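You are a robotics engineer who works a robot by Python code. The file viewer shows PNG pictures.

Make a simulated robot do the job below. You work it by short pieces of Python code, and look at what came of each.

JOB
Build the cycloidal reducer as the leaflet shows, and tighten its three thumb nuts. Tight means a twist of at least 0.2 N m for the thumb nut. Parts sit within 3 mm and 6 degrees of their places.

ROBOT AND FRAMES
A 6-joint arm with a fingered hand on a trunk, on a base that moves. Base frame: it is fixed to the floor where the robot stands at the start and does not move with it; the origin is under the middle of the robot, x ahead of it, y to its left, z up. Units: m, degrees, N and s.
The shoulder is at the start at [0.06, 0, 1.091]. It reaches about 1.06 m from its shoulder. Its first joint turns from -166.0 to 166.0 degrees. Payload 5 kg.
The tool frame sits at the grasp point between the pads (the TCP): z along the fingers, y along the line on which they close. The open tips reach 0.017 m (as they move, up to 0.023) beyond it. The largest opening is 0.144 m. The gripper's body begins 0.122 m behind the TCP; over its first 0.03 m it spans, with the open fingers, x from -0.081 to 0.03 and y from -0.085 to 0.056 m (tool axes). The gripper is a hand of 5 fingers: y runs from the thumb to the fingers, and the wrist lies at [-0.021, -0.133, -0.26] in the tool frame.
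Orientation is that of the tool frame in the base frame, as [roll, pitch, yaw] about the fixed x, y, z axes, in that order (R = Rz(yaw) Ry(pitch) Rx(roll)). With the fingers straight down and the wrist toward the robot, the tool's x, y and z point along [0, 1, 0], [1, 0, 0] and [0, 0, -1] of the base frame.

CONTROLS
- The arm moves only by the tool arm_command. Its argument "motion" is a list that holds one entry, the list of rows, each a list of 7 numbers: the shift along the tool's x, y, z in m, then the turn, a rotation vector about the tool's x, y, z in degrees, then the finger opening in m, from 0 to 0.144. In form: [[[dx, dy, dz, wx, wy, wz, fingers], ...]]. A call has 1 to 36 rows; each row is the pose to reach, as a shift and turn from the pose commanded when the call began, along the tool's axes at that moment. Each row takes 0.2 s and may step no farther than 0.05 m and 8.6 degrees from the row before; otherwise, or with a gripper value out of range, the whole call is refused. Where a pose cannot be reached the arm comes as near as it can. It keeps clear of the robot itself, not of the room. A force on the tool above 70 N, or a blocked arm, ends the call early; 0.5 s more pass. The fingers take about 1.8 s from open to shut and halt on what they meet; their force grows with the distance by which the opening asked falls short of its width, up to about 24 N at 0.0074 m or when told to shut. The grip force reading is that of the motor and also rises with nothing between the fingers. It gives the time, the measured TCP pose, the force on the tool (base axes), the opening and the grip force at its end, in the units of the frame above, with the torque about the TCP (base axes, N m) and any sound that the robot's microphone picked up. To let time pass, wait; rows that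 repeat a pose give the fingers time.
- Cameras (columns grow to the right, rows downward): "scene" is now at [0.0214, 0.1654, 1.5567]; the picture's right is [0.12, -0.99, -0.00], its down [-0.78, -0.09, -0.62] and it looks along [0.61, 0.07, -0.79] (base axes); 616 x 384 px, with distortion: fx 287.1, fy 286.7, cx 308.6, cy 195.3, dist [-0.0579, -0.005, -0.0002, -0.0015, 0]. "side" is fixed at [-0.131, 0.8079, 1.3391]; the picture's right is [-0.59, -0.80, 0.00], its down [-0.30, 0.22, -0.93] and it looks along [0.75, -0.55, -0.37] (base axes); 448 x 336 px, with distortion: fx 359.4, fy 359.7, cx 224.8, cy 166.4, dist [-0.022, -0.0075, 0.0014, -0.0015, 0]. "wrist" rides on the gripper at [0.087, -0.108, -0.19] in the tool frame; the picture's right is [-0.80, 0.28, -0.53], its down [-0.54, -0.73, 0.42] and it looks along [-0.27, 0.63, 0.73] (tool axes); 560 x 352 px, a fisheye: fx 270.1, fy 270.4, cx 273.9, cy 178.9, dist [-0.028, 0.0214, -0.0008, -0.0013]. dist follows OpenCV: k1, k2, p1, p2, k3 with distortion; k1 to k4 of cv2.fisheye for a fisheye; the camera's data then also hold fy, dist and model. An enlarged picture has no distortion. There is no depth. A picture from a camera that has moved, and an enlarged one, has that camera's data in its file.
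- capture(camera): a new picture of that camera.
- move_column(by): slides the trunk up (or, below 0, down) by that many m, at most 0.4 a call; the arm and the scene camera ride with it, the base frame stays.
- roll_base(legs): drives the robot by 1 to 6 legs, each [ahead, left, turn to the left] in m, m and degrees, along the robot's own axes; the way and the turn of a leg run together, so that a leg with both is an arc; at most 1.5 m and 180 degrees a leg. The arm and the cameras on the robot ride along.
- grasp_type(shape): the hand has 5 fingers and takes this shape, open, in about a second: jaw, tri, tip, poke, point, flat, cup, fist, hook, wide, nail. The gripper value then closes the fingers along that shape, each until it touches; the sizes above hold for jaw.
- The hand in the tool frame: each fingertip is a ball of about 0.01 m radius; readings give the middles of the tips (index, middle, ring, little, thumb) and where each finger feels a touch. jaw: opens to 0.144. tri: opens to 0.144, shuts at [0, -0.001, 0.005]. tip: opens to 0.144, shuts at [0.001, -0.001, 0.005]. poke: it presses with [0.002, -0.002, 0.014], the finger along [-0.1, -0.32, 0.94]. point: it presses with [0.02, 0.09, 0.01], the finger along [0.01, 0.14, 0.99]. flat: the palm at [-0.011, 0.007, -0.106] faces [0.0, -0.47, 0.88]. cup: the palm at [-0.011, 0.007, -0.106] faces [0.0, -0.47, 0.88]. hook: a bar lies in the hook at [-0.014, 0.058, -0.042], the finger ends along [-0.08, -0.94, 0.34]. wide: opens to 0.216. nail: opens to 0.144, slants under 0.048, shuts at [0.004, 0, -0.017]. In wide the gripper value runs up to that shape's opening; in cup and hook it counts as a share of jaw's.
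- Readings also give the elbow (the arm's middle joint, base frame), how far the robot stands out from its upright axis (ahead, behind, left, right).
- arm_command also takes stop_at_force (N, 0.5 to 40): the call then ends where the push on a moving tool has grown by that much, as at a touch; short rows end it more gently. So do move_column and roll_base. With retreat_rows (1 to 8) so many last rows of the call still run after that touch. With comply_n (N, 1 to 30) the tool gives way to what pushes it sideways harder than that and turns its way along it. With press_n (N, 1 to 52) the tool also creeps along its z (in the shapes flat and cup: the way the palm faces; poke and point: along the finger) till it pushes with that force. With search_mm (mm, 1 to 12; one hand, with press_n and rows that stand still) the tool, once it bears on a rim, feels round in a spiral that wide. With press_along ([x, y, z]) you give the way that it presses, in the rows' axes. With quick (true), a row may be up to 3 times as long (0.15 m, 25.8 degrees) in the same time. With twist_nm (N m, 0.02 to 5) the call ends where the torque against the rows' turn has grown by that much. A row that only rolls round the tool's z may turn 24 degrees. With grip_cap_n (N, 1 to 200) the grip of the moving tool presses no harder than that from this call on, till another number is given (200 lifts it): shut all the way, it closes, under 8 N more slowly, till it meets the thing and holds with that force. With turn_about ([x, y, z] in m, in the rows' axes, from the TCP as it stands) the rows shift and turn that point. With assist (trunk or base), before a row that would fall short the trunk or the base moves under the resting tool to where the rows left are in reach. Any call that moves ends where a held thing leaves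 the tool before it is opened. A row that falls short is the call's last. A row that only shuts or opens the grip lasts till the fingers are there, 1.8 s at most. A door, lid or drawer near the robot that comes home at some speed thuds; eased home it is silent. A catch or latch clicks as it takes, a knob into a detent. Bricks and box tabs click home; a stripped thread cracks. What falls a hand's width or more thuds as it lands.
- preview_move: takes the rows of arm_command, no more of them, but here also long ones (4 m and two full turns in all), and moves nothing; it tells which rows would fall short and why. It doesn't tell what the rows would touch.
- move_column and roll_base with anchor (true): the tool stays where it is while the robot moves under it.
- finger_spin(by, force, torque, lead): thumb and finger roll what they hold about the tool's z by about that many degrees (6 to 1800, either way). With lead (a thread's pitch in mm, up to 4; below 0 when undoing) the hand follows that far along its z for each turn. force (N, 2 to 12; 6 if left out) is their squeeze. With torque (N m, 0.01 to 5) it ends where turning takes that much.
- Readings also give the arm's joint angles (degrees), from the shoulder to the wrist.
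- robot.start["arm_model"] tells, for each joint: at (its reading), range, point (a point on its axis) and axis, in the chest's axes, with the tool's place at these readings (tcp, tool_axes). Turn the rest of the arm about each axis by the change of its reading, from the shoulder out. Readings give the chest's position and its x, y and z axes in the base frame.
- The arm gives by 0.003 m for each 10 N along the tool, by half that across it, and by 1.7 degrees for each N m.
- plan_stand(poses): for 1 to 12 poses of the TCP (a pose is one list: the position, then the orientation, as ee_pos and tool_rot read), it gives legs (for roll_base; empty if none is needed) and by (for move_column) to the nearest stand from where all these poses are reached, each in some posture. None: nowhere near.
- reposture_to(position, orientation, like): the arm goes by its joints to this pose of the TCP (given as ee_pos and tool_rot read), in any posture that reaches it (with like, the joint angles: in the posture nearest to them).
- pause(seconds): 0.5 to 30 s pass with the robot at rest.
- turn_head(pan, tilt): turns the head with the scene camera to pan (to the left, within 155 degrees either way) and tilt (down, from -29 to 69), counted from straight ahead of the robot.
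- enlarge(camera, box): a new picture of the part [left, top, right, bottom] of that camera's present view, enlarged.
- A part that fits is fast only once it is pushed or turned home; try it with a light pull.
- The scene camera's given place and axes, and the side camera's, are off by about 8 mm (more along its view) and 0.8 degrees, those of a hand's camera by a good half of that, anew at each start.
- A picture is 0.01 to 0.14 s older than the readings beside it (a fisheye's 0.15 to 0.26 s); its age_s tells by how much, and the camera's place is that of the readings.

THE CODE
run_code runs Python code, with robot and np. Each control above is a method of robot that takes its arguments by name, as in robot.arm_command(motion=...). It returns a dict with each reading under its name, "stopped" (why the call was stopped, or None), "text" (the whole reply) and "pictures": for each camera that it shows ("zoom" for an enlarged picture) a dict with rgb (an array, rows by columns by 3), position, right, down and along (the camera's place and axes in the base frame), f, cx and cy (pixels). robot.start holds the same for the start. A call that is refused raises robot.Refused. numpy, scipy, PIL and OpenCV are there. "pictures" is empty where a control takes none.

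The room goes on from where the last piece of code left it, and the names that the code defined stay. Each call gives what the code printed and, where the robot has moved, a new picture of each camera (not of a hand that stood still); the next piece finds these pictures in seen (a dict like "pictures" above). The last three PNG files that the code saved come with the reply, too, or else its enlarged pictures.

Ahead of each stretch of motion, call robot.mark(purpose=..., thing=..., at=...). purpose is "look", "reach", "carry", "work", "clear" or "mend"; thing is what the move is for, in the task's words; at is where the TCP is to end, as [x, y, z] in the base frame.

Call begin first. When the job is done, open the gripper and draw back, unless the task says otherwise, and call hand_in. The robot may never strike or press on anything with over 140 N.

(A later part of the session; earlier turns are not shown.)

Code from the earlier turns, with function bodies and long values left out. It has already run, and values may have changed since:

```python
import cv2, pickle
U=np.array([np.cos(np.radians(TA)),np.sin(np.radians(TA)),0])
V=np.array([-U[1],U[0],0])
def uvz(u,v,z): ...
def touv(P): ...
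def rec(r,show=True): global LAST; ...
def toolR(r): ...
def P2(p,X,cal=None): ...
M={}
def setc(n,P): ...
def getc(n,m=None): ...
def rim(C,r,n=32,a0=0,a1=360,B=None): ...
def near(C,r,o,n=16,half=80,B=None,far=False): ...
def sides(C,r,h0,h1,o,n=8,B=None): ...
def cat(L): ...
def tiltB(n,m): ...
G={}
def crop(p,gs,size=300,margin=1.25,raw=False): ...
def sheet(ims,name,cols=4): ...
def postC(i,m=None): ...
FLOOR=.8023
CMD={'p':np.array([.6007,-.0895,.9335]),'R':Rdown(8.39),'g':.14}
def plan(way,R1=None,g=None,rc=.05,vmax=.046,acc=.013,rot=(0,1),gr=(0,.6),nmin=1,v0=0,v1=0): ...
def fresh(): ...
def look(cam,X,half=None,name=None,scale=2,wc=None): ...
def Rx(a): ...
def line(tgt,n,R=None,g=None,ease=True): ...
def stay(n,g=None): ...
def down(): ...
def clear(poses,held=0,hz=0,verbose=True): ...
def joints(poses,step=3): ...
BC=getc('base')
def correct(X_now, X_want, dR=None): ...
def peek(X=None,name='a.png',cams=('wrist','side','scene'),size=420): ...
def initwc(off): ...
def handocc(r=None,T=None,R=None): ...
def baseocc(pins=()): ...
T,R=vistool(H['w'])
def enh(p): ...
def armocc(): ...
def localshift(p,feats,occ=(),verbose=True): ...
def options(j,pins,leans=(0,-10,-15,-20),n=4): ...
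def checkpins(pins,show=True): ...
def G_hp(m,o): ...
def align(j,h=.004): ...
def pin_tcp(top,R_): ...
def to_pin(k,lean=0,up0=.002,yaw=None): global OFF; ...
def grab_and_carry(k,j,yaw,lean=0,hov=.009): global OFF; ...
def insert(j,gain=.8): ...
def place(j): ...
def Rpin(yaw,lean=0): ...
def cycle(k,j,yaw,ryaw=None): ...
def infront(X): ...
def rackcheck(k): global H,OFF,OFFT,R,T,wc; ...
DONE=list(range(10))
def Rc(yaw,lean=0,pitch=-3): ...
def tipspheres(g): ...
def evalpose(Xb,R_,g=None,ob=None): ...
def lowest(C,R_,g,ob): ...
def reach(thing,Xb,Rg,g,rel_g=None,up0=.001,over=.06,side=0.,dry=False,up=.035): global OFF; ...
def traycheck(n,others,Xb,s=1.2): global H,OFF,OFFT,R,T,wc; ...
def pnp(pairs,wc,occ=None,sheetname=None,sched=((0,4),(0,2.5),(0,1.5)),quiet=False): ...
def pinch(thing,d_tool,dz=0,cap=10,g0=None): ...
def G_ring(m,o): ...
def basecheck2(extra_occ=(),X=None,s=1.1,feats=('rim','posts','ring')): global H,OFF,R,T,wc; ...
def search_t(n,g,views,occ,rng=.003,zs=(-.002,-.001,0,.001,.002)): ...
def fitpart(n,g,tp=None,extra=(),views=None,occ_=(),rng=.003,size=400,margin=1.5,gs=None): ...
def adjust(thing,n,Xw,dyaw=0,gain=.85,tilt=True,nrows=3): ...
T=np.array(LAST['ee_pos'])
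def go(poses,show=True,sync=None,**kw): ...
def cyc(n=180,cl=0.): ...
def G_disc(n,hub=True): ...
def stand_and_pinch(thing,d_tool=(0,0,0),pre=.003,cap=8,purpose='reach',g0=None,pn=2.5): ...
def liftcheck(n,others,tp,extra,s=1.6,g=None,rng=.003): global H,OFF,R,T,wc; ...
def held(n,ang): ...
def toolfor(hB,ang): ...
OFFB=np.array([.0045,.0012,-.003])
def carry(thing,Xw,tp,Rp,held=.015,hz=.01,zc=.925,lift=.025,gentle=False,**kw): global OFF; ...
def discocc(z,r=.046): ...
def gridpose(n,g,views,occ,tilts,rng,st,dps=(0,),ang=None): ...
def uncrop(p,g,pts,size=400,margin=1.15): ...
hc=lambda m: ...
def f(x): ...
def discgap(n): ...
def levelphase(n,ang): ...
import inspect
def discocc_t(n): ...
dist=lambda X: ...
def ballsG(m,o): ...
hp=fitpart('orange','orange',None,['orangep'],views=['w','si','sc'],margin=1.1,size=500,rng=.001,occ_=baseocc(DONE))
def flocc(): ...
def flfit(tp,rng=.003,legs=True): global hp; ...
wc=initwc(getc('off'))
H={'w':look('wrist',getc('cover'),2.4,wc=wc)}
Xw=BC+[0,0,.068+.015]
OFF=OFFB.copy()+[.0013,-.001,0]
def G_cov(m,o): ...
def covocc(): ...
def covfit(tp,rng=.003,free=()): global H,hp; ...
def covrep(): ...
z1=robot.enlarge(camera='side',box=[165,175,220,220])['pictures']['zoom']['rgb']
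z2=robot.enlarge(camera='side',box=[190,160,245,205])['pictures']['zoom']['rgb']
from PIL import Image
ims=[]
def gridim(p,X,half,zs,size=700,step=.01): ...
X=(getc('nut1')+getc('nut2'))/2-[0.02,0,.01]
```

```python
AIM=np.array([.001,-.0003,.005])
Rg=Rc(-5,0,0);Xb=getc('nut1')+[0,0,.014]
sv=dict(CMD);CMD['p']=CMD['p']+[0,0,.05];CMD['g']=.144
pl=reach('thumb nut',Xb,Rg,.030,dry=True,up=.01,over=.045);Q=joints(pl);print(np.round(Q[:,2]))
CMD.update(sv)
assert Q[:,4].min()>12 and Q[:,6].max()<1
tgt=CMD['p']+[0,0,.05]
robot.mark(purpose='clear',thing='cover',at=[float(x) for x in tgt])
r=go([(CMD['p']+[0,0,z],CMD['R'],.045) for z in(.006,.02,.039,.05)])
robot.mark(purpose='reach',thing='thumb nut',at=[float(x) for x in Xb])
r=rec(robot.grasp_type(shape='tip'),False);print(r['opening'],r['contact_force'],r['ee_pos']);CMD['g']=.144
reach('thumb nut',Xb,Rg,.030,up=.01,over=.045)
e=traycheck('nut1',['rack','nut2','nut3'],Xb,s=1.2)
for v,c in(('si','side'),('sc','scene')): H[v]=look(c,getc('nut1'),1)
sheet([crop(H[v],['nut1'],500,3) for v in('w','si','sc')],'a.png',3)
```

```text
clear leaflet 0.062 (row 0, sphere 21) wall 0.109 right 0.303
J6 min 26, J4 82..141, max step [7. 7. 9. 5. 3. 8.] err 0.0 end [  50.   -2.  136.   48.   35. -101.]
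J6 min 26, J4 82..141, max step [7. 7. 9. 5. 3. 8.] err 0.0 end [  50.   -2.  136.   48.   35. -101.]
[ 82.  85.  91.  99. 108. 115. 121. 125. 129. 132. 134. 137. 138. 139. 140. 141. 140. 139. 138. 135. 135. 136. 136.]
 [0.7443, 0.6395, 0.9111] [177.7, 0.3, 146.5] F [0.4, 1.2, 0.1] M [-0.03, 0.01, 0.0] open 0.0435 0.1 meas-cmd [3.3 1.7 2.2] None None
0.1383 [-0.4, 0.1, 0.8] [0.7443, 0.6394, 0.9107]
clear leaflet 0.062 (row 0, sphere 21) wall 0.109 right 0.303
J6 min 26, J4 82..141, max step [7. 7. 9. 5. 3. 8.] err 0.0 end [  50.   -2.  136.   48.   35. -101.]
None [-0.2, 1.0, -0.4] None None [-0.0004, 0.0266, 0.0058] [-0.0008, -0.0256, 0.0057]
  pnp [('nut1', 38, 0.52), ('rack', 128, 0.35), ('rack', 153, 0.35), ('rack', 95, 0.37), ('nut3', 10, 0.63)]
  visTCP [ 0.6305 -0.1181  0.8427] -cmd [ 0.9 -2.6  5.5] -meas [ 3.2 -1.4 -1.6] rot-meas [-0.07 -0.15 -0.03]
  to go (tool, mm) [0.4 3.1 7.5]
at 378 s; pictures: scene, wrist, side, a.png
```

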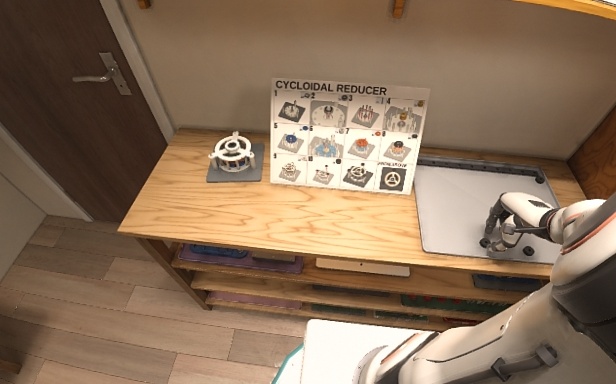

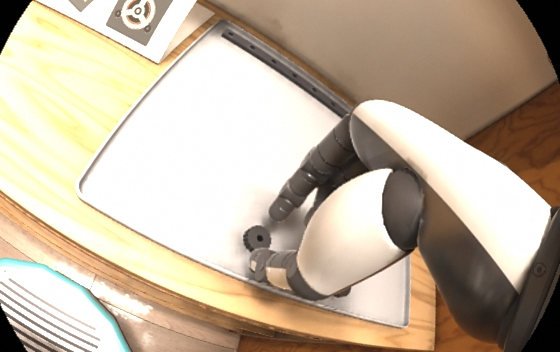

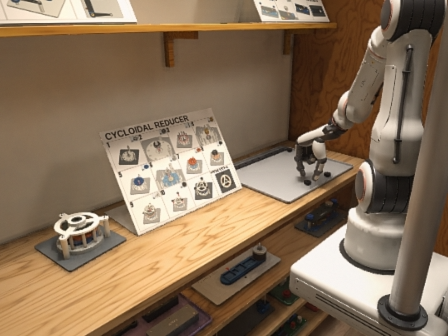

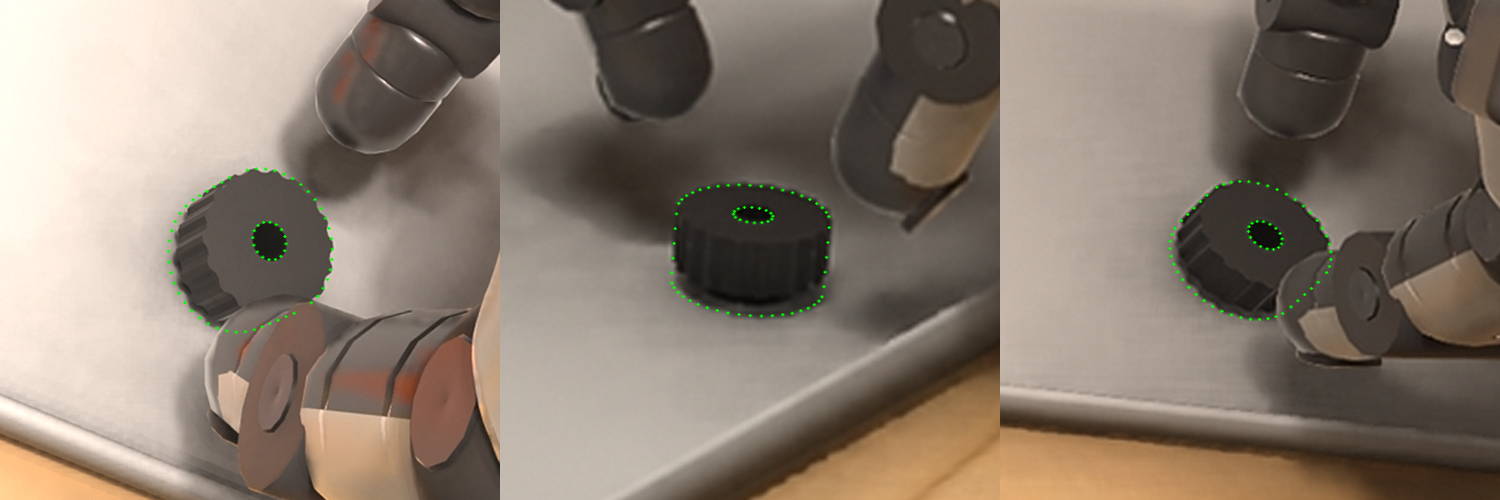

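```python
def nutdown(n,e,others,gain=.9,margin=.004,g=.030):
    d=CMD['R']@np.array([e[0]*gain,e[1]*gain,0]);dz=e[2]+.0155-margin
    zs=[.003]+list(np.linspace(.003,dz,4)[1:])
    poses=[(CMD['p']+[d[0]*min(1,.7+k),d[1]*min(1,.7+k),-z],CMD['R'],g) for k,z in enumerate(zs)]
    robot.mark(purpose='reach',thing='thumb nut',at=[float(x) for x in poses[-1][0]-[0,0,.002]])
    r=go(poses,stop_at_force=4)
    r=go(stay(3),press_n=3,press_along=down())
    e=traycheck(n,others,getc(n)-[0,0,.0015],s=1.2)
    for v,c in(('si','side'),('sc','scene')): H[v]=look(c,getc(n),1)
    sheet([crop(H[v],[n],500,3) for v in('w','si','sc')],'a.png',3);print(r['fingertips'][0],r['fingertips'][4]);return e
e=nutdown('nut1',e,['rack','nut2','nut3'])
```

```text
[0.6293, -0.1174, 0.8227] [179.8, 0.2, 92.7] F [0.3, -0.3, -0.6] M [0.0, -0.01, -0.04] open 0.0275 0.0 meas-cmd [-3.2 -2.3  4.4] None None
 [0.6304, -0.1177, 0.8229] [179.8, 0.3, 92.7] F [0.2, 0.0, 3.3] M [0.03, 0.09, 0.0] open 0.0308 0.1 meas-cmd [-2.1 -2.6  0. ] [None, None, None, None, [0.005, -0.0305, 0.0175]] None
  pnp [('nut1', 36, 0.42), ('rack', 127, 0.4), ('rack', 147, 0.41), ('rack', 96, 0.45), ('nut2', 12, 0.34), ('nut3', 16, 0.75)]
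  visTCP [ 0.6334 -0.1184  0.8209] -cmd [ 0.9 -3.3 -2. ] -meas [ 3.  -0.7 -2. ] rot-meas [ 0.04 -0.14  0.08]
  to go (tool, mm) [0.8 0.3 1.1]
[0.0015, 0.0249, 0.0056] [-0.0008, -0.0256, 0.0057]
at 380 s; pictures: scene, wrist, side, a.png
```

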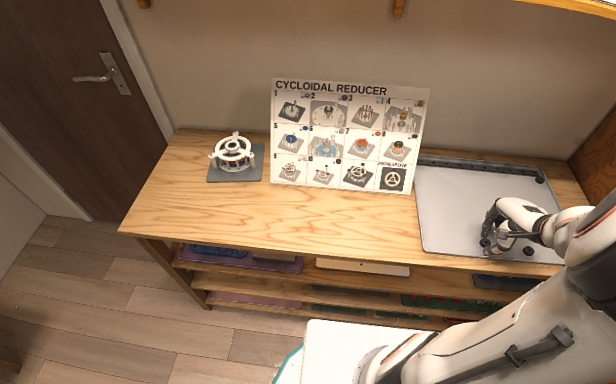

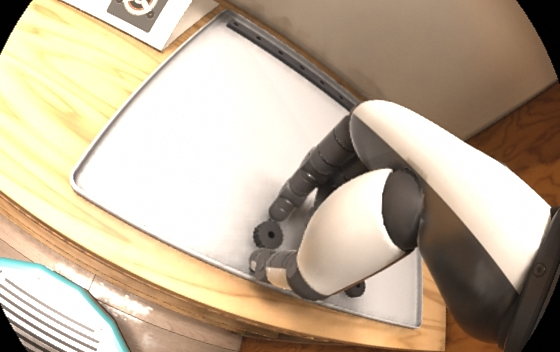

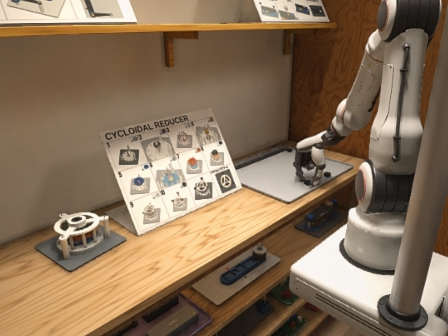

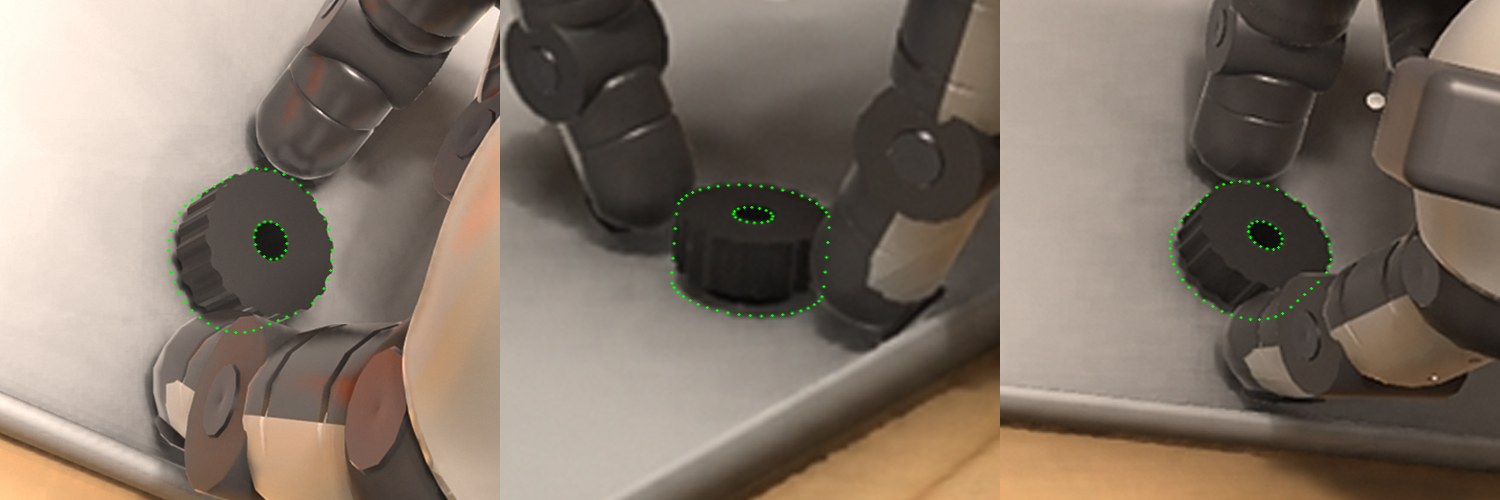

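```python
def nutgrip(n,e):
    tgt=CMD['p']+CMD['R']@np.array([e[0]*.8,e[1]*.5,0]);tgt[2]=CMD['p'][2]
    robot.mark(purpose='reach',thing='thumb nut',at=[float(x) for x in tgt])
    r=go([(tgt,CMD['R'],0.)]*2,press_n=3.5,press_along=down(),grip_cap_n=6);print(r['fingertips'][0],r['fingertips'][4])
    fresh();wc=initwc(getc('off'));H['w']=look('wrist',getc(n),1.2,wc=wc)
    for v,c in(('si','side'),('sc','scene')): H[v]=look(c,getc(n),1)
    sheet([crop(H[v],[n],500,2.4,raw=True) for v in('w','si','sc')],'a.png',3)
nutgrip('nut1',e)
```

```text
[0.6316, -0.1154, 0.8214] [179.7, 0.3, 92.7] F [0.2, -0.6, 2.1] M [0.0, -0.03, -0.03] open 0.0214 5.9 meas-cmd [-1.  -0.9  0. ] [[0.0026, 0.0157, 0.0087], None, None, None, [-0.0001, -0.012, 0.0036]] None
[0.0012, 0.0206, 0.0061] [-0.0002, -0.0204, 0.0035]
at 381 s; pictures: scene, wrist, side, a.png
```

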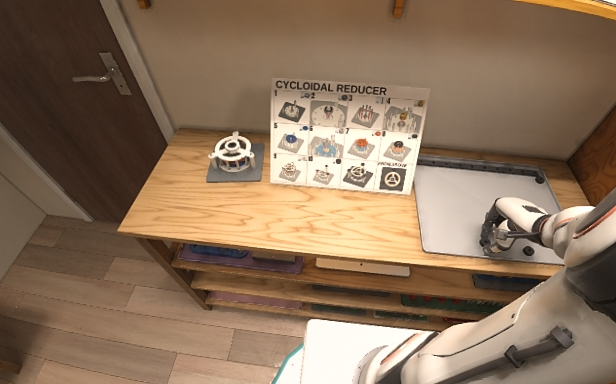

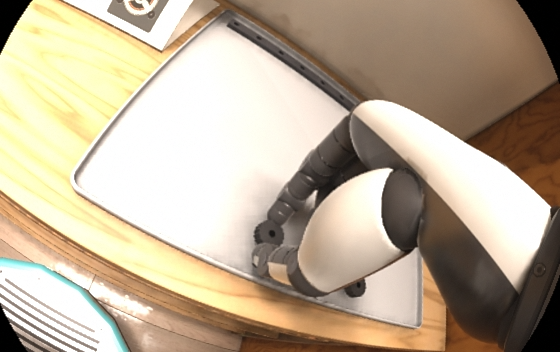

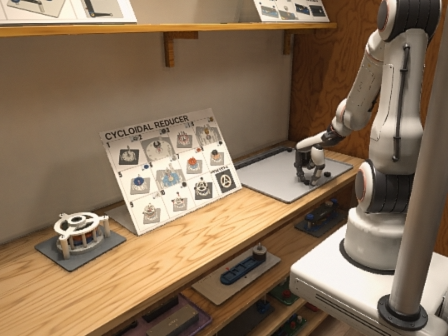

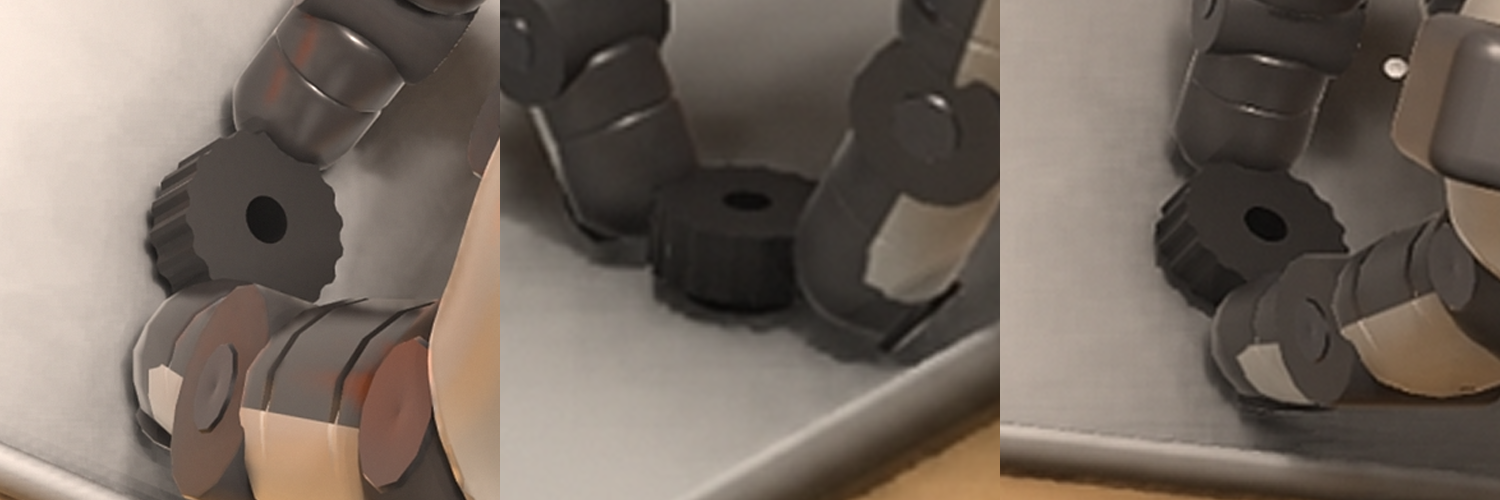

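```python
def nutcarry(i,yaw,way,rc,tp=(.001,0,.0028),gap=.008,rot=(.12,.88),dry=False,lift=.045):
    global OFF,Xw
    Rp=Rc(yaw,0,0);Xw=postC(i)+[0,0,.0116+gap+.014]
    OFF=OFFB.copy()+[.0013,-.001,0];tgt=Xw-Rp@np.array(tp)-OFF
    p0=CMD['p'].copy();pre=[(p0+[0,0,z],CMD['R'],0.) for z in(.003,.010)]
    CMD['p']=pre[-1][0]
    pl=plan([p0+[0,0,lift]]+way+[np.r_[tgt[:2],.935],tgt],Rp,rc=[.025]+rc+[.025],rot=rot,acc=.010,v0=.006)
    CMD['p']=p0;pl=pre+pl
    c=clear(pl[1:],.013,.016);Q=joints(pl);print(len(pl))
    if dry: return pl
    assert c>.011 and Q[:,4].min()>12 and Q[:,6].max()<1 and len(pl)<=34
    robot.mark(purpose='carry',thing='thumb nut',at=[float(x) for x in tgt])
    r=go(pl+[pl[-1]]*2);print(r['fingertips'][0],r['fingertips'][4])
    setc('off',[.003,.0007,-.0015])
nutcarry(1,38,[uvz(.69,-.04,.90),uvz(.70,.45,.935)],[.12,.15])
peek(Xw-[0,0,.015])
```

```text
clear leaflet 0.060 (row 32, sphere 30) wall 0.107 right 0.305
J6 min 25, J4 79..137, max step [ 7.  7.  9.  6.  3. 11.] err 0.0 end [-44.  32.  80. -16.  36.   2.]
25
 [0.6943, 0.6829, 0.8961] [-180.0, 0.6, 135.7] F [-0.8, -0.4, -0.6] M [-0.01, 0.04, -0.01] open 0.0219 6.1 meas-cmd [ 3.8 -3.3 -3.5] [[0.0013, 0.0126, 0.0064], None, None, None, [0.0004, -0.0116, 0.0035]] None
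[0.0012, 0.0206, 0.0061] [0.0007, -0.0211, 0.0038]
at 388 s; pictures: scene, wrist, side, a.png
```

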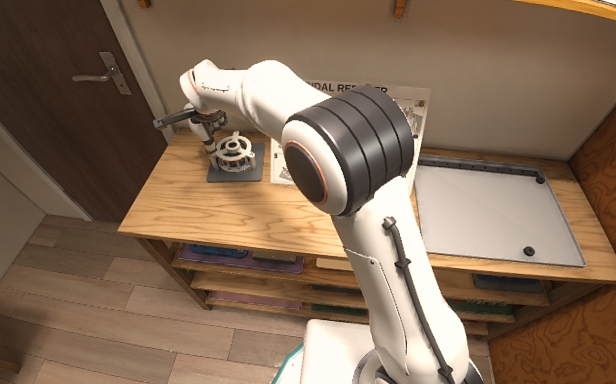

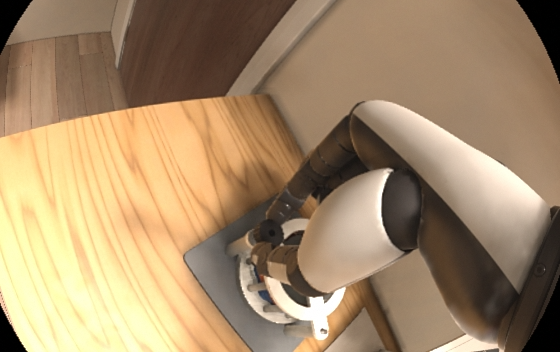

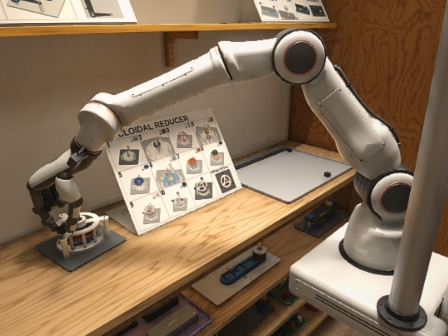

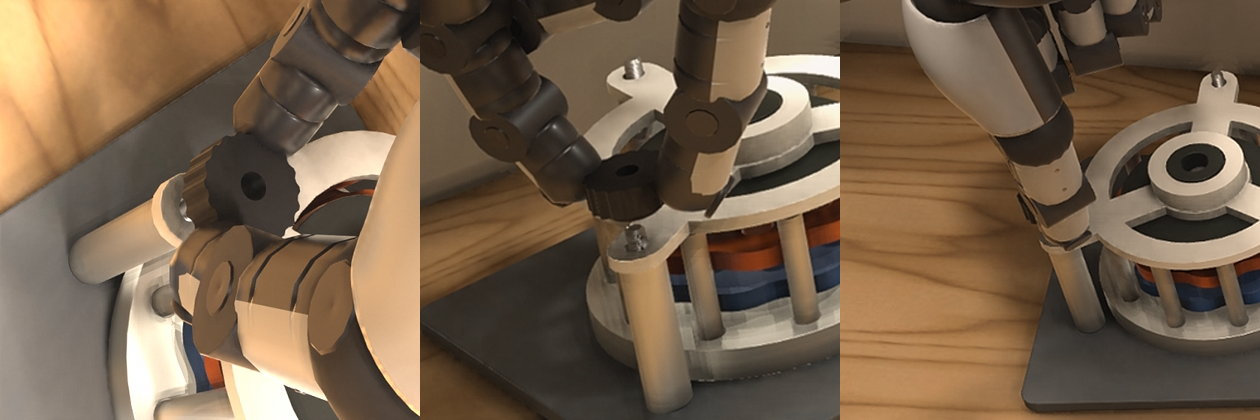

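```python
M.update(nk=.010,nr2=.0125)
def mknut(n):
    def f(m,o):
        C=getc(n,m);B=tiltB(n,m)
        return cat([rim(C,m['nr2'],36,B=B),near(C-B[:,2]*m['nk'],m['nr2'],o,16,B=B),sides(C,m['nr'],-m['nk']+.001,-.001,o,6,B),rim(C,m['nhr'],24,B=B)])
    return f
for n in('nut1','nut2','nut3'): G[n+'h']=mknut(n);M[n+'tx']=M[n+'ty']=0.
setc('cover',BC+[0.0002,0.0001,.0574]);M['covertx']=M['coverty']=0;M['cvp']=136.65
def nutocc(n): C=getc(n);return [(C-[0,0,.003],C-[0,0,.010],.0145)]
PLACED=[]
def nutfit(n,i,tp,views=('w','si'),rng=.003,free=(),tiltfree=True):
    global H,wc,T,R,OFF,hp
    fresh();wc=initwc(getc('off'));T=np.array(LAST['ee_pos'])+getc('off');R=toolR(LAST)
    if tp is not None: setc(n,T+R@np.array(tp))
    X=postC(i)+[0,0,.018]
    H={'w':look('wrist',X,1.1,wc=wc),'base':look('wrist',BC+[0,0,.03],2.2,wc=wc),'si':look('side',(X+BC+[0,0,.04])/2,1.15),'sc':look('scene',(X+BC+[0,0,.04])/2,1.15)}
    no=nutocc(n)+sum([nutocc(k) for k in PLACED],[]);stack=covocc()+flocc()+discocc(.028)+discocc(.012)
    T,R=pnp([(H['base'],f) for f in('rim','posts','ring')],wc,occ=handocc()+no+stack)
    setc('off',T-LAST['ee_pos']);OFF=T-CMD['p']
    o=handocc(T=T,R=R)+no
    for v in('si','sc'): H[v]['occ']=armocc();localshift(H[v],['rim','posts'],o+stack+baseocc(DONE)[7:])
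    hp=fitpart(n,n+'h',tp,list(free),views=list(views),margin=1.8,size=520,rng=rng,gs=[n+'h','stud%d'%i])
    z=tiltB(n,M)[:,2];C=getc(n);S=postC(i)+[0,0,.0116]
    print('top-stud',np.round((C-S)*1e3,2),'bottom-stud',np.round((C-z*.014-S)*1e3,2),'tool tilt',np.round(np.degrees(-R[:2,2]),2))
for i in range(3): G['stud%d'%i]=lambda m,o,i=i:cat([sides(postC(i),.003,.006,.011,o,5),rim(postC(i)+[0,0,.0116],.0026,14)])
nutfit('nut1',1,(.001,0,.0028),free=('nk',))
```

```text
pnp [('rim', 44, 0.11), ('posts', 22, 0.26), ('ring', 14, 0.28)]
  visTCP [0.6976 0.6835 0.8949] -cmd [ 7.1 -2.7 -4.6] -meas [ 3.3  0.6 -1.2] rot-meas [-0.03  0.   -0.02]
  fit [('w86', 46, 0.34), ('side', 60, 0.23)] pos-BC mm [-49.3  46.   73.9] tilt [ 0.2 -0.2] [('nk', 0.0099, 0.0001)] in tool [0.0023 0.0008 0.0028]
top-stud [ 0.96 -1.44 20.34] bottom-stud [ 0.91 -1.38  6.34] tool tilt [-0.43  0.45]
at 388 s; pictures: a.png
```

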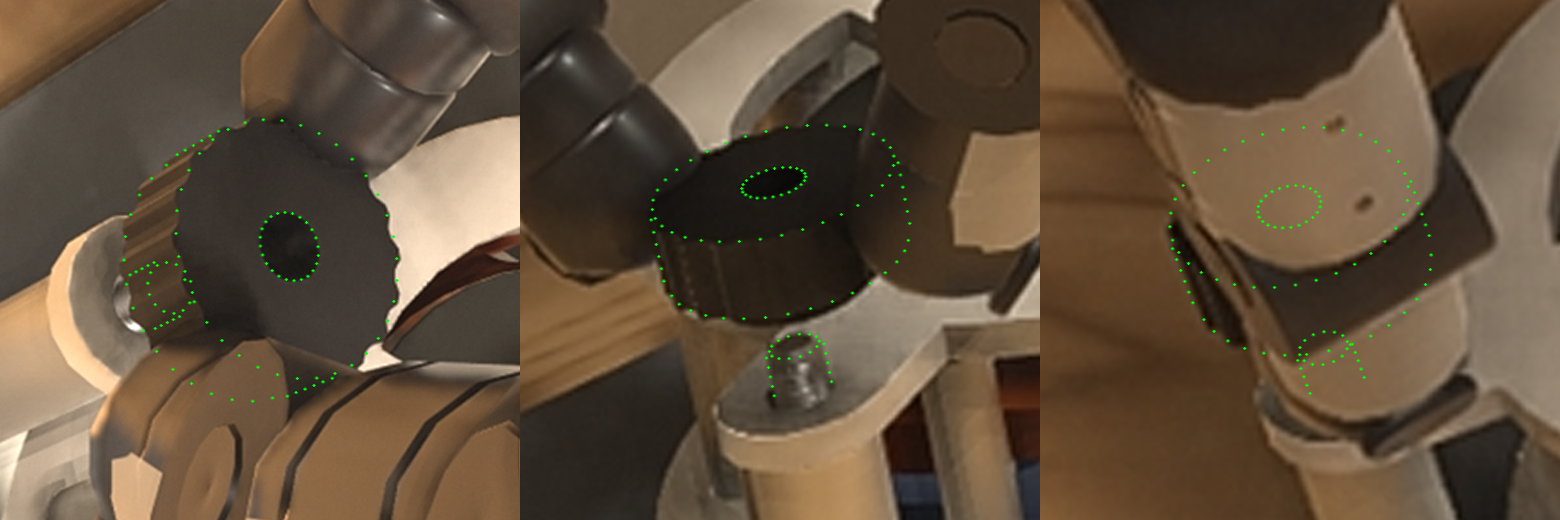

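```python
def nutadjust(n,i,gap=.0018,gain=.9,dR=None):
    X=getc(n)-tiltB(n,M)[:,2]*.014;S=postC(i)+[0,0,.0116];Xt=np.r_[X[:2]+gain*(S[:2]-X[:2]),S[2]+gap]
    p2,R2=correct(X,Xt,dR)
    robot.mark(purpose='carry',thing='thumb nut',at=[float(x) for x in p2])
    return go(line(p2,3,R2)+[(p2,R2,0.)]*2)
r=nutadjust('nut1',1)
nutfit('nut1',1,hp,rng=.0015)
```

```text
[0.6944, 0.6849, 0.8917] [-179.9, 0.6, 135.7] F [0.1, -0.3, -0.3] M [-0.02, -0.01, 0.0] open 0.0219 5.7 meas-cmd [ 4.7 -2.5 -3.3] [[0.0009, 0.013, 0.0064], None, None, None, [0.0005, -0.0125, 0.0038]] None
  pnp [('rim', 45, 0.11), ('posts', 21, 0.14), ('ring', 14, 0.25)]
  visTCP [0.6974 0.6868 0.8906] -cmd [ 7.7 -0.6 -4.5] -meas [ 3.   1.9 -1.1] rot-meas [ 0.    0.01 -0.02]
  fit [('w87', 46, 0.38), ('side', 60, 0.29)] pos-BC mm [-48.8  49.2  68.8] tilt [0.4 0.8] [] in tool [0.0017 0.0012 0.0036]
top-stud [ 1.52  1.76 15.22] bottom-stud [1.42 1.56 1.22] tool tilt [-0.35  0.49]
at 389 s; pictures: scene, wrist, side, a.png
```

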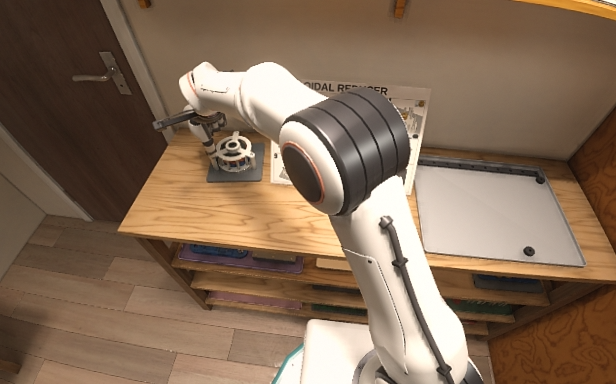

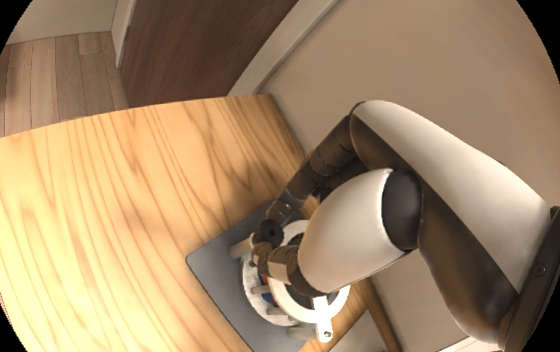

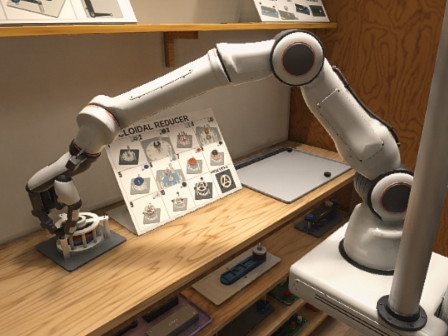

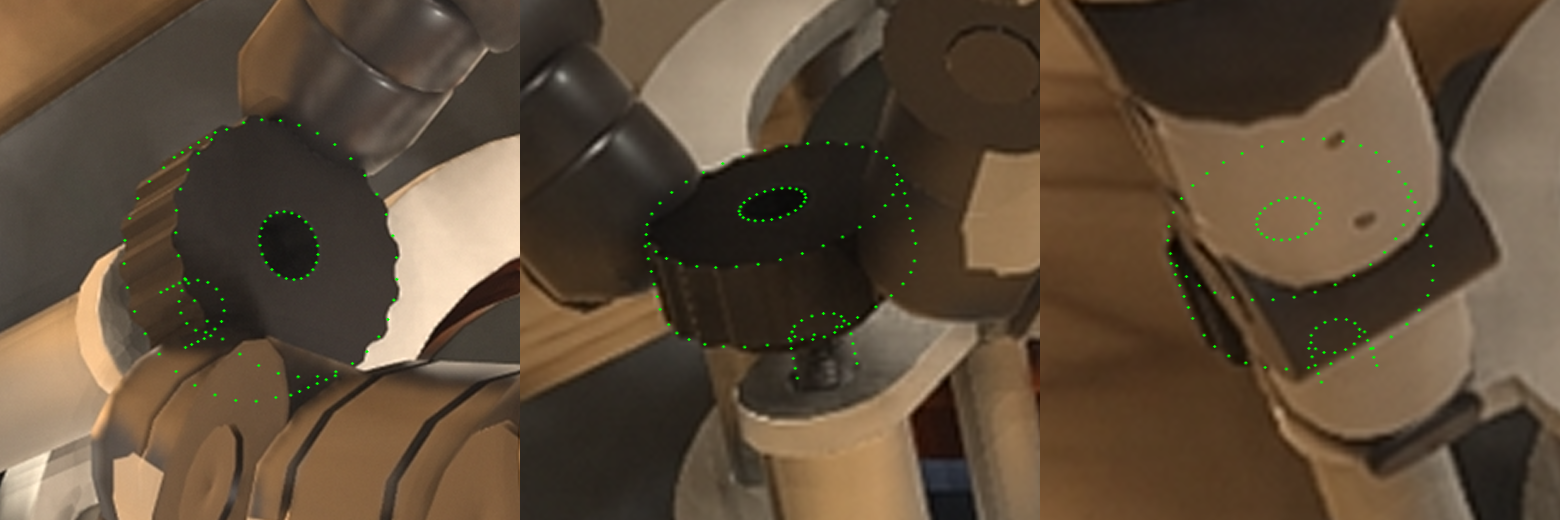

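```python
r=nutadjust('nut1',1,gap=.0012,gain=.85)
nutfit('nut1',1,hp,rng=.0015)
```

```text
[0.6923, 0.6843, 0.8915] [-179.9, 0.6, 135.7] F [-0.7, -0.3, 0.5] M [0.0, 0.02, -0.01] open 0.0219 6.4 meas-cmd [ 3.8 -1.8 -3.5] [[0.0005, 0.0134, 0.0061], None, None, None, [-0.001, -0.0118, 0.0046]] None
  pnp [('rim', 45, 0.13), ('posts', 19, 0.15), ('ring', 14, 0.14)]
  visTCP [0.6956 0.6843 0.8909] -cmd [ 7.1 -1.7 -4.1] -meas [ 3.3  0.  -0.6] rot-meas [-0.03 -0.   -0.02]
  fit [('w88', 47, 0.31), ('side', 60, 0.23)] pos-BC mm [-50.6  46.9  69.1] tilt [-0.2 -0.2] [] in tool [0.0018 0.0013 0.0036]
top-stud [-0.3  -0.59 15.55] bottom-stud [-0.26 -0.53  1.55] tool tilt [-0.36  0.52]
at 390 s; pictures: scene, wrist, side, a.png
```

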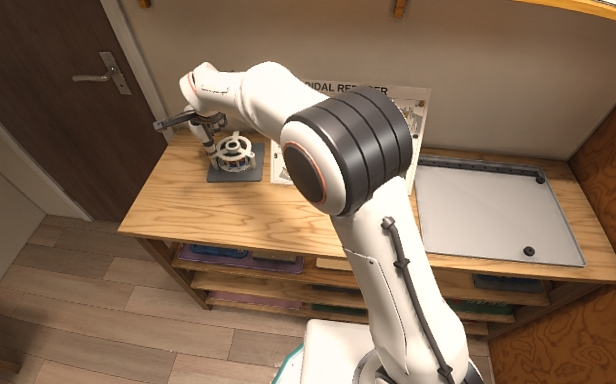

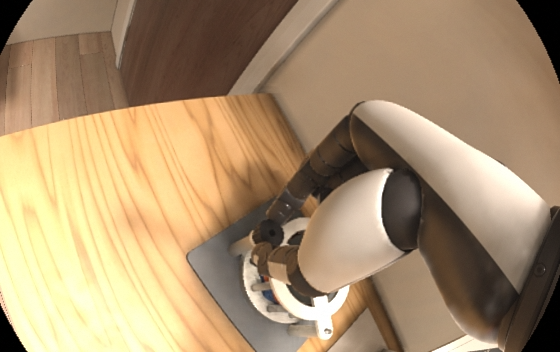

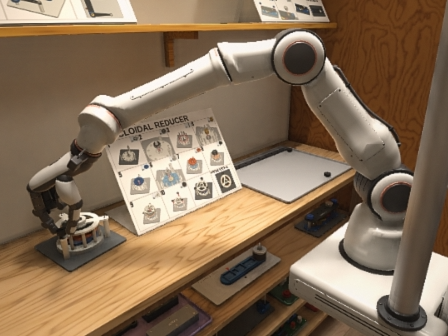

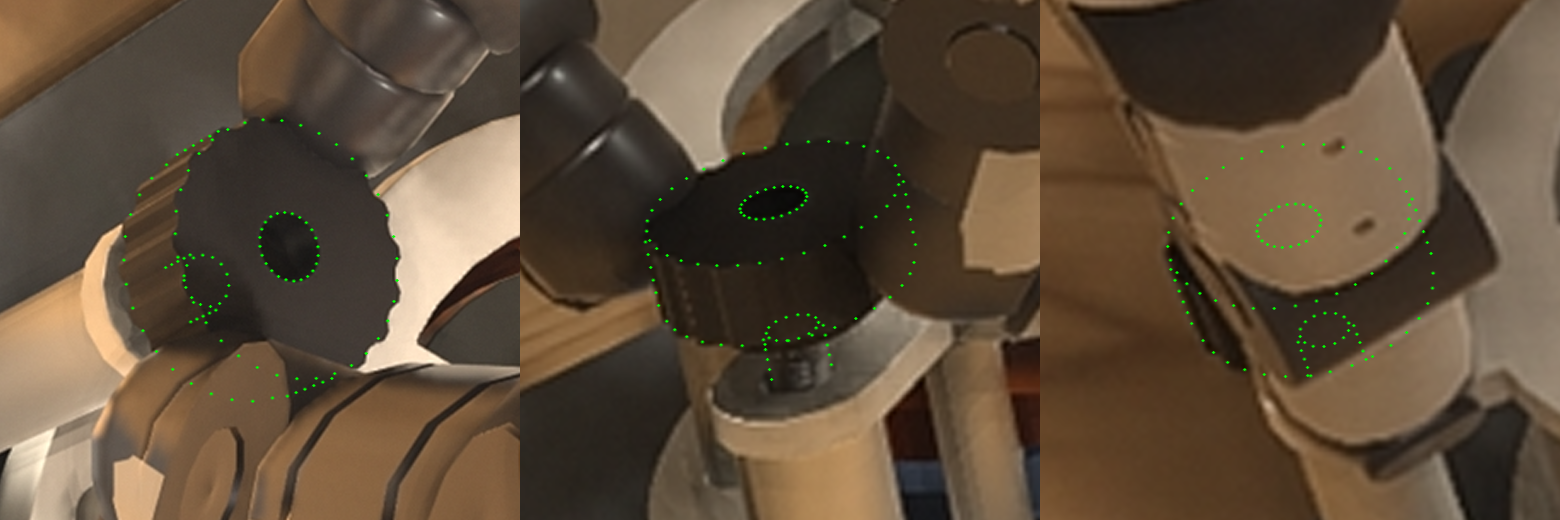

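```python
robot.mark(purpose='carry',thing='thumb nut',at=[float(x) for x in CMD['p']-[0,0,.004]])
r=go([(CMD['p']-[0,0,z],CMD['R'],0.) for z in(.0015,.003,.0045,.006)],stop_at_force=2.5)
nutfit('nut1',1,hp,rng=.0015)
```

```text
stopped in row 4: the force on the tool changed by as much as was aske [0.693, 0.6842, 0.8869] [-180.0, 0.6, 135.7] F [0.3, -0.1, 2.3] M [-0.01, -0.03, -0.01] open 0.0216 6.4 meas-cmd [ 4.5 -1.9  0. ] [[0.001, 0.0129, 0.0055], None, None, None, [0.0, -0.0117, 0.0041]] None
  pnp [('rim', 46, 0.12), ('posts', 20, 0.11), ('ring', 15, 0.27)]
  visTCP [0.6959 0.685  0.8864] -cmd [ 7.5 -1.1 -0.5] -meas [ 2.9  0.8 -0.5] rot-meas [-0.02  0.01 -0.02]
  fit [('w89', 49, 0.3), ('side', 62, 0.31)] pos-BC mm [-50.3  47.3  65.4] tilt [-0.4 -0.8] [] in tool [0.0017 0.0011 0.0028]
top-stud [-0.06 -0.15 11.77] bottom-stud [ 0.03  0.04 -2.23] tool tilt [-0.42  0.44]
at 392 s; pictures: scene, wrist, side, a.png
```

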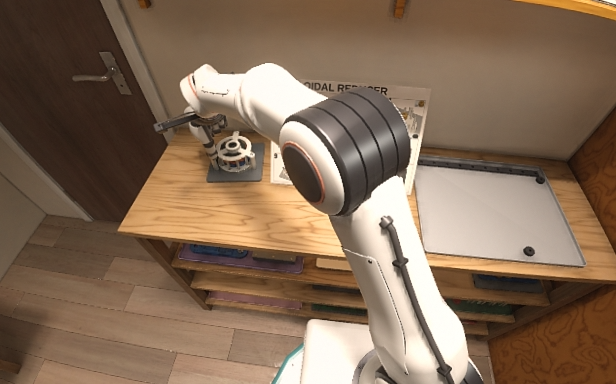

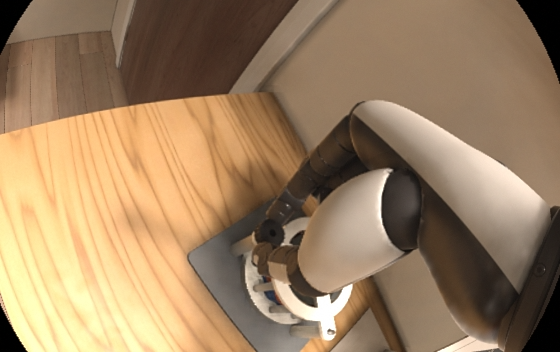

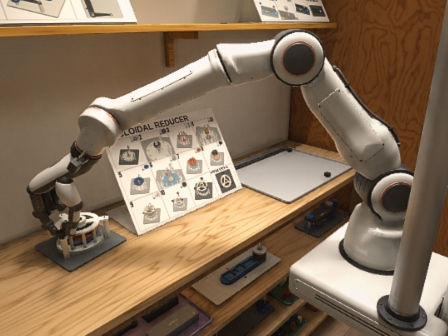

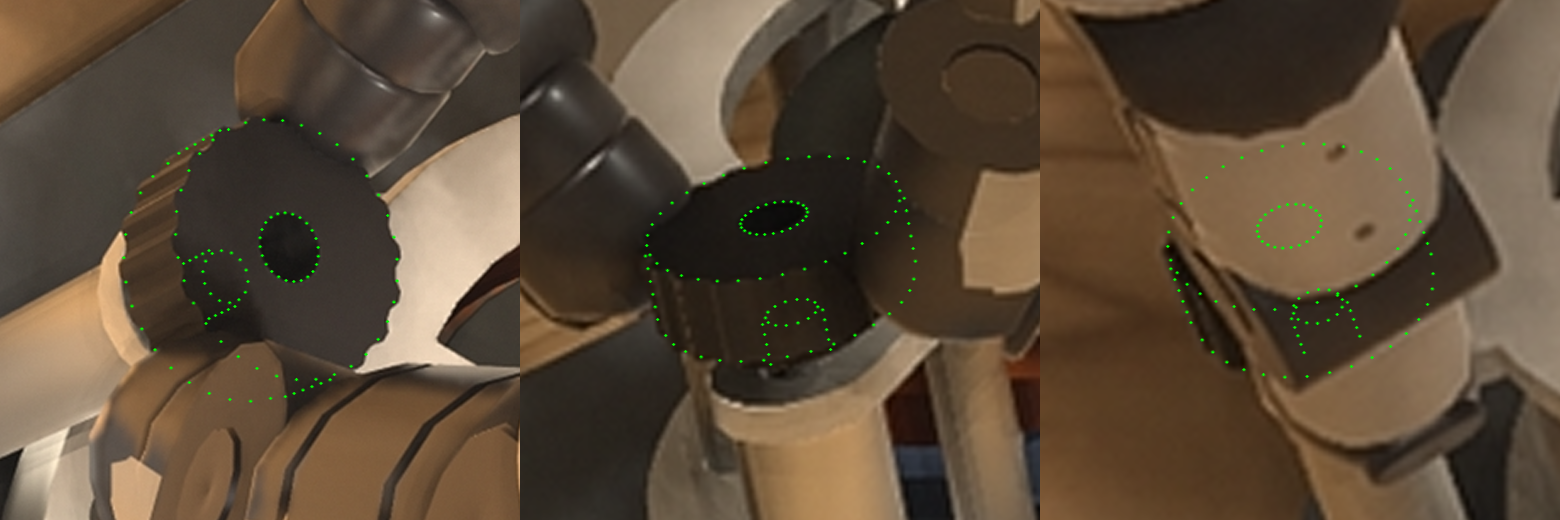

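```python
robot.mark(purpose='work',thing='thumb nut',at=[float(x) for x in CMD['p']-[0,0,.001]])
r=rec(robot.finger_spin(by=360,force=6,torque=.3,lead=1.0),False);print(r['text'])
nutfit('nut1',1,None,rng=.0015)
```

```text
t: 410.2
ee_pos: [0.6918, 0.6852, 0.8866]
tool_rot: [-179.9, 0.6, 135.7]
contact_force: [-0.4, -0.8, 0.0]
moment: [-0.04, 0.02, -0.03]
opening: 0.0279
grasp_force: 0.0
shape: tip
fingertips: [[0.0077, 0.0222, 0.0058], [-0.0117, -0.0038, -0.0728], [-0.035, -0.0095, -0.0844], [-0.053, -0.0102, -0.0929], [-0.008, -0.0237, 0.0048]]
joint angles: [-43.9, 32.4, 0.0, 81.4, -17.6, 34.4, 3.8]
elbow: [0.3723, 0.2633, 1.279]
trunk travel left (down, up): [-0.41, 0.18]
robot x, y, heading: [0.1788, 0.0818, 8.2]
stands out: [0.676, 0.319, 0.583, 0.319]
chest position: [0.1786, 0.0806, 1.0013]
chest axes: [[0.9893, 0.1458, -0.001], [-0.1458, 0.9893, -0.0018], [0.0007, 0.0019, 1.0]]
head pan, tilt: [6.8, 51.7]
fingers rolled: 360.0
strokes: 9
  pnp [('rim', 44, 0.09), ('posts', 21, 0.25), ('ring', 16, 0.16)]
  visTCP [0.6951 0.6853 0.8858] -cmd [ 6.7 -0.8 -1.1] -meas [ 3.3  0.1 -0.8] rot-meas [-0.02  0.01 -0.01]
  fit [('w90', 62, 0.24), ('side', 79, 0.25)] pos-BC mm [-50.3  47.5  64. ] tilt [-0.8 -0.5] [] in tool [0.001  0.0016 0.0036]
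top-stud [-0.06  0.07 10.36] bottom-stud [ 0.12  0.19 -3.64] tool tilt [-0.35  0.51]
at 410 s; pictures: scene, wrist, side, a.png
```

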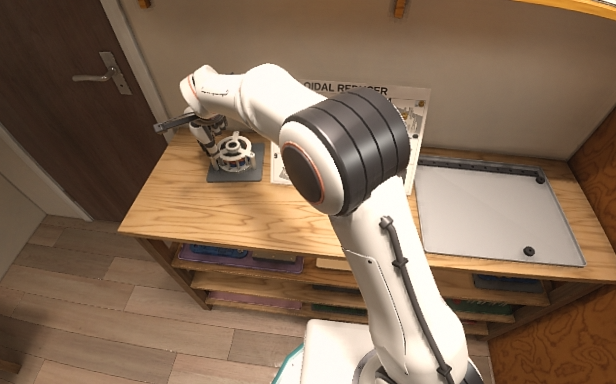

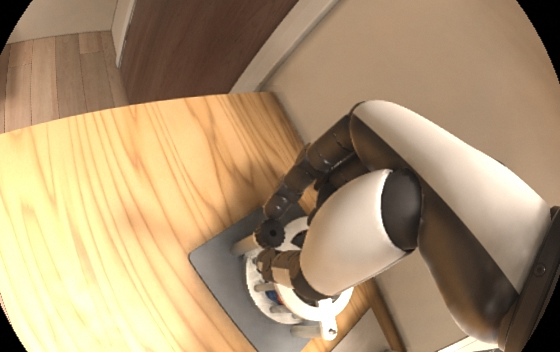

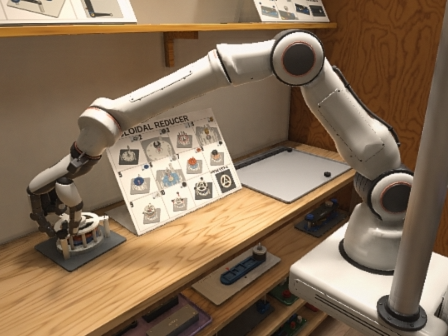

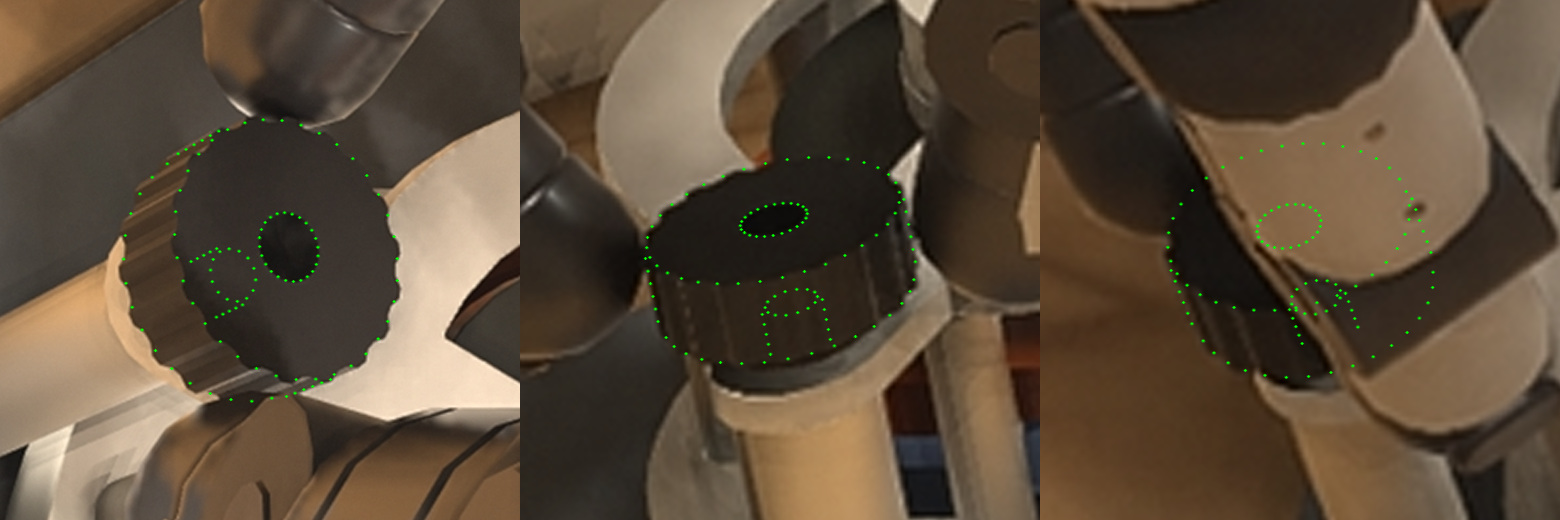

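```python
robot.mark(purpose='work',thing='thumb nut',at=[float(x) for x in CMD['p']-[0,0,.004]])
r=rec(robot.finger_spin(by=1080,force=8,torque=.3,lead=1.5),False);print(r['text'])
nutfit('nut1',1,(.001,.0016,.0032),rng=.0015)
```

```text
t: 478.8
ee_pos: [0.6956, 0.6976, 0.888]
tool_rot: [178.9, 0.0, 75.9]
contact_force: [-0.8, -0.2, 0.6]
mean force: [0.82, 1.05, 1.04]
moment: [0.0, 0.01, -0.01]
opening: 0.0312
grasp_force: 0.0
shape: tip
fingertips: [[0.0006, 0.0247, 0.0048], [-0.0118, -0.005, -0.0668], [-0.0347, -0.0108, -0.0781], [-0.0529, -0.0111, -0.0874], [-0.0003, -0.0257, 0.0044]]
joint angles: [-54.4, 48.3, 0.0, 55.6, -63.8, 84.4, 64.1]
elbow: [0.3689, 0.3471, 1.2059]
trunk travel left (down, up): [-0.41, 0.18]
robot x, y, heading: [0.1789, 0.0818, 8.2]
stands out: [0.666, 0.319, 0.686, 0.319]
chest position: [0.1785, 0.081, 1.0013]
chest axes: [[0.9893, 0.1458, -0.001], [-0.1458, 0.9893, -0.0021], [0.0007, 0.0023, 1.0]]
head pan, tilt: [6.8, 51.7]
fingers rolled: 913.0
strokes: 19
  pnp [('rim', 35, 0.12), ('posts', 9, 0.53), ('ring', 8, 0.64)]
  visTCP [0.6978 0.6984 0.8863] -cmd [ 9.3 12.3 -0.6] -meas [ 2.2  0.8 -1.7] rot-meas [ 0.02  0.01 -0.04]
  SHIFT side [ 1.17 -0.06] 0.14
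  fit [('w91', 28, 0.43)] pos-BC mm [-47.5  57.7  65.9] tilt [2.  1.3] [] in tool [-0.0009  0.0007  0.0022]
top-stud [ 2.75 10.24 12.27] bottom-stud [ 2.27  9.91 -1.71] tool tilt [-1.06  0.25]
at 479 s; pictures: scene, wrist, side, a.png
```

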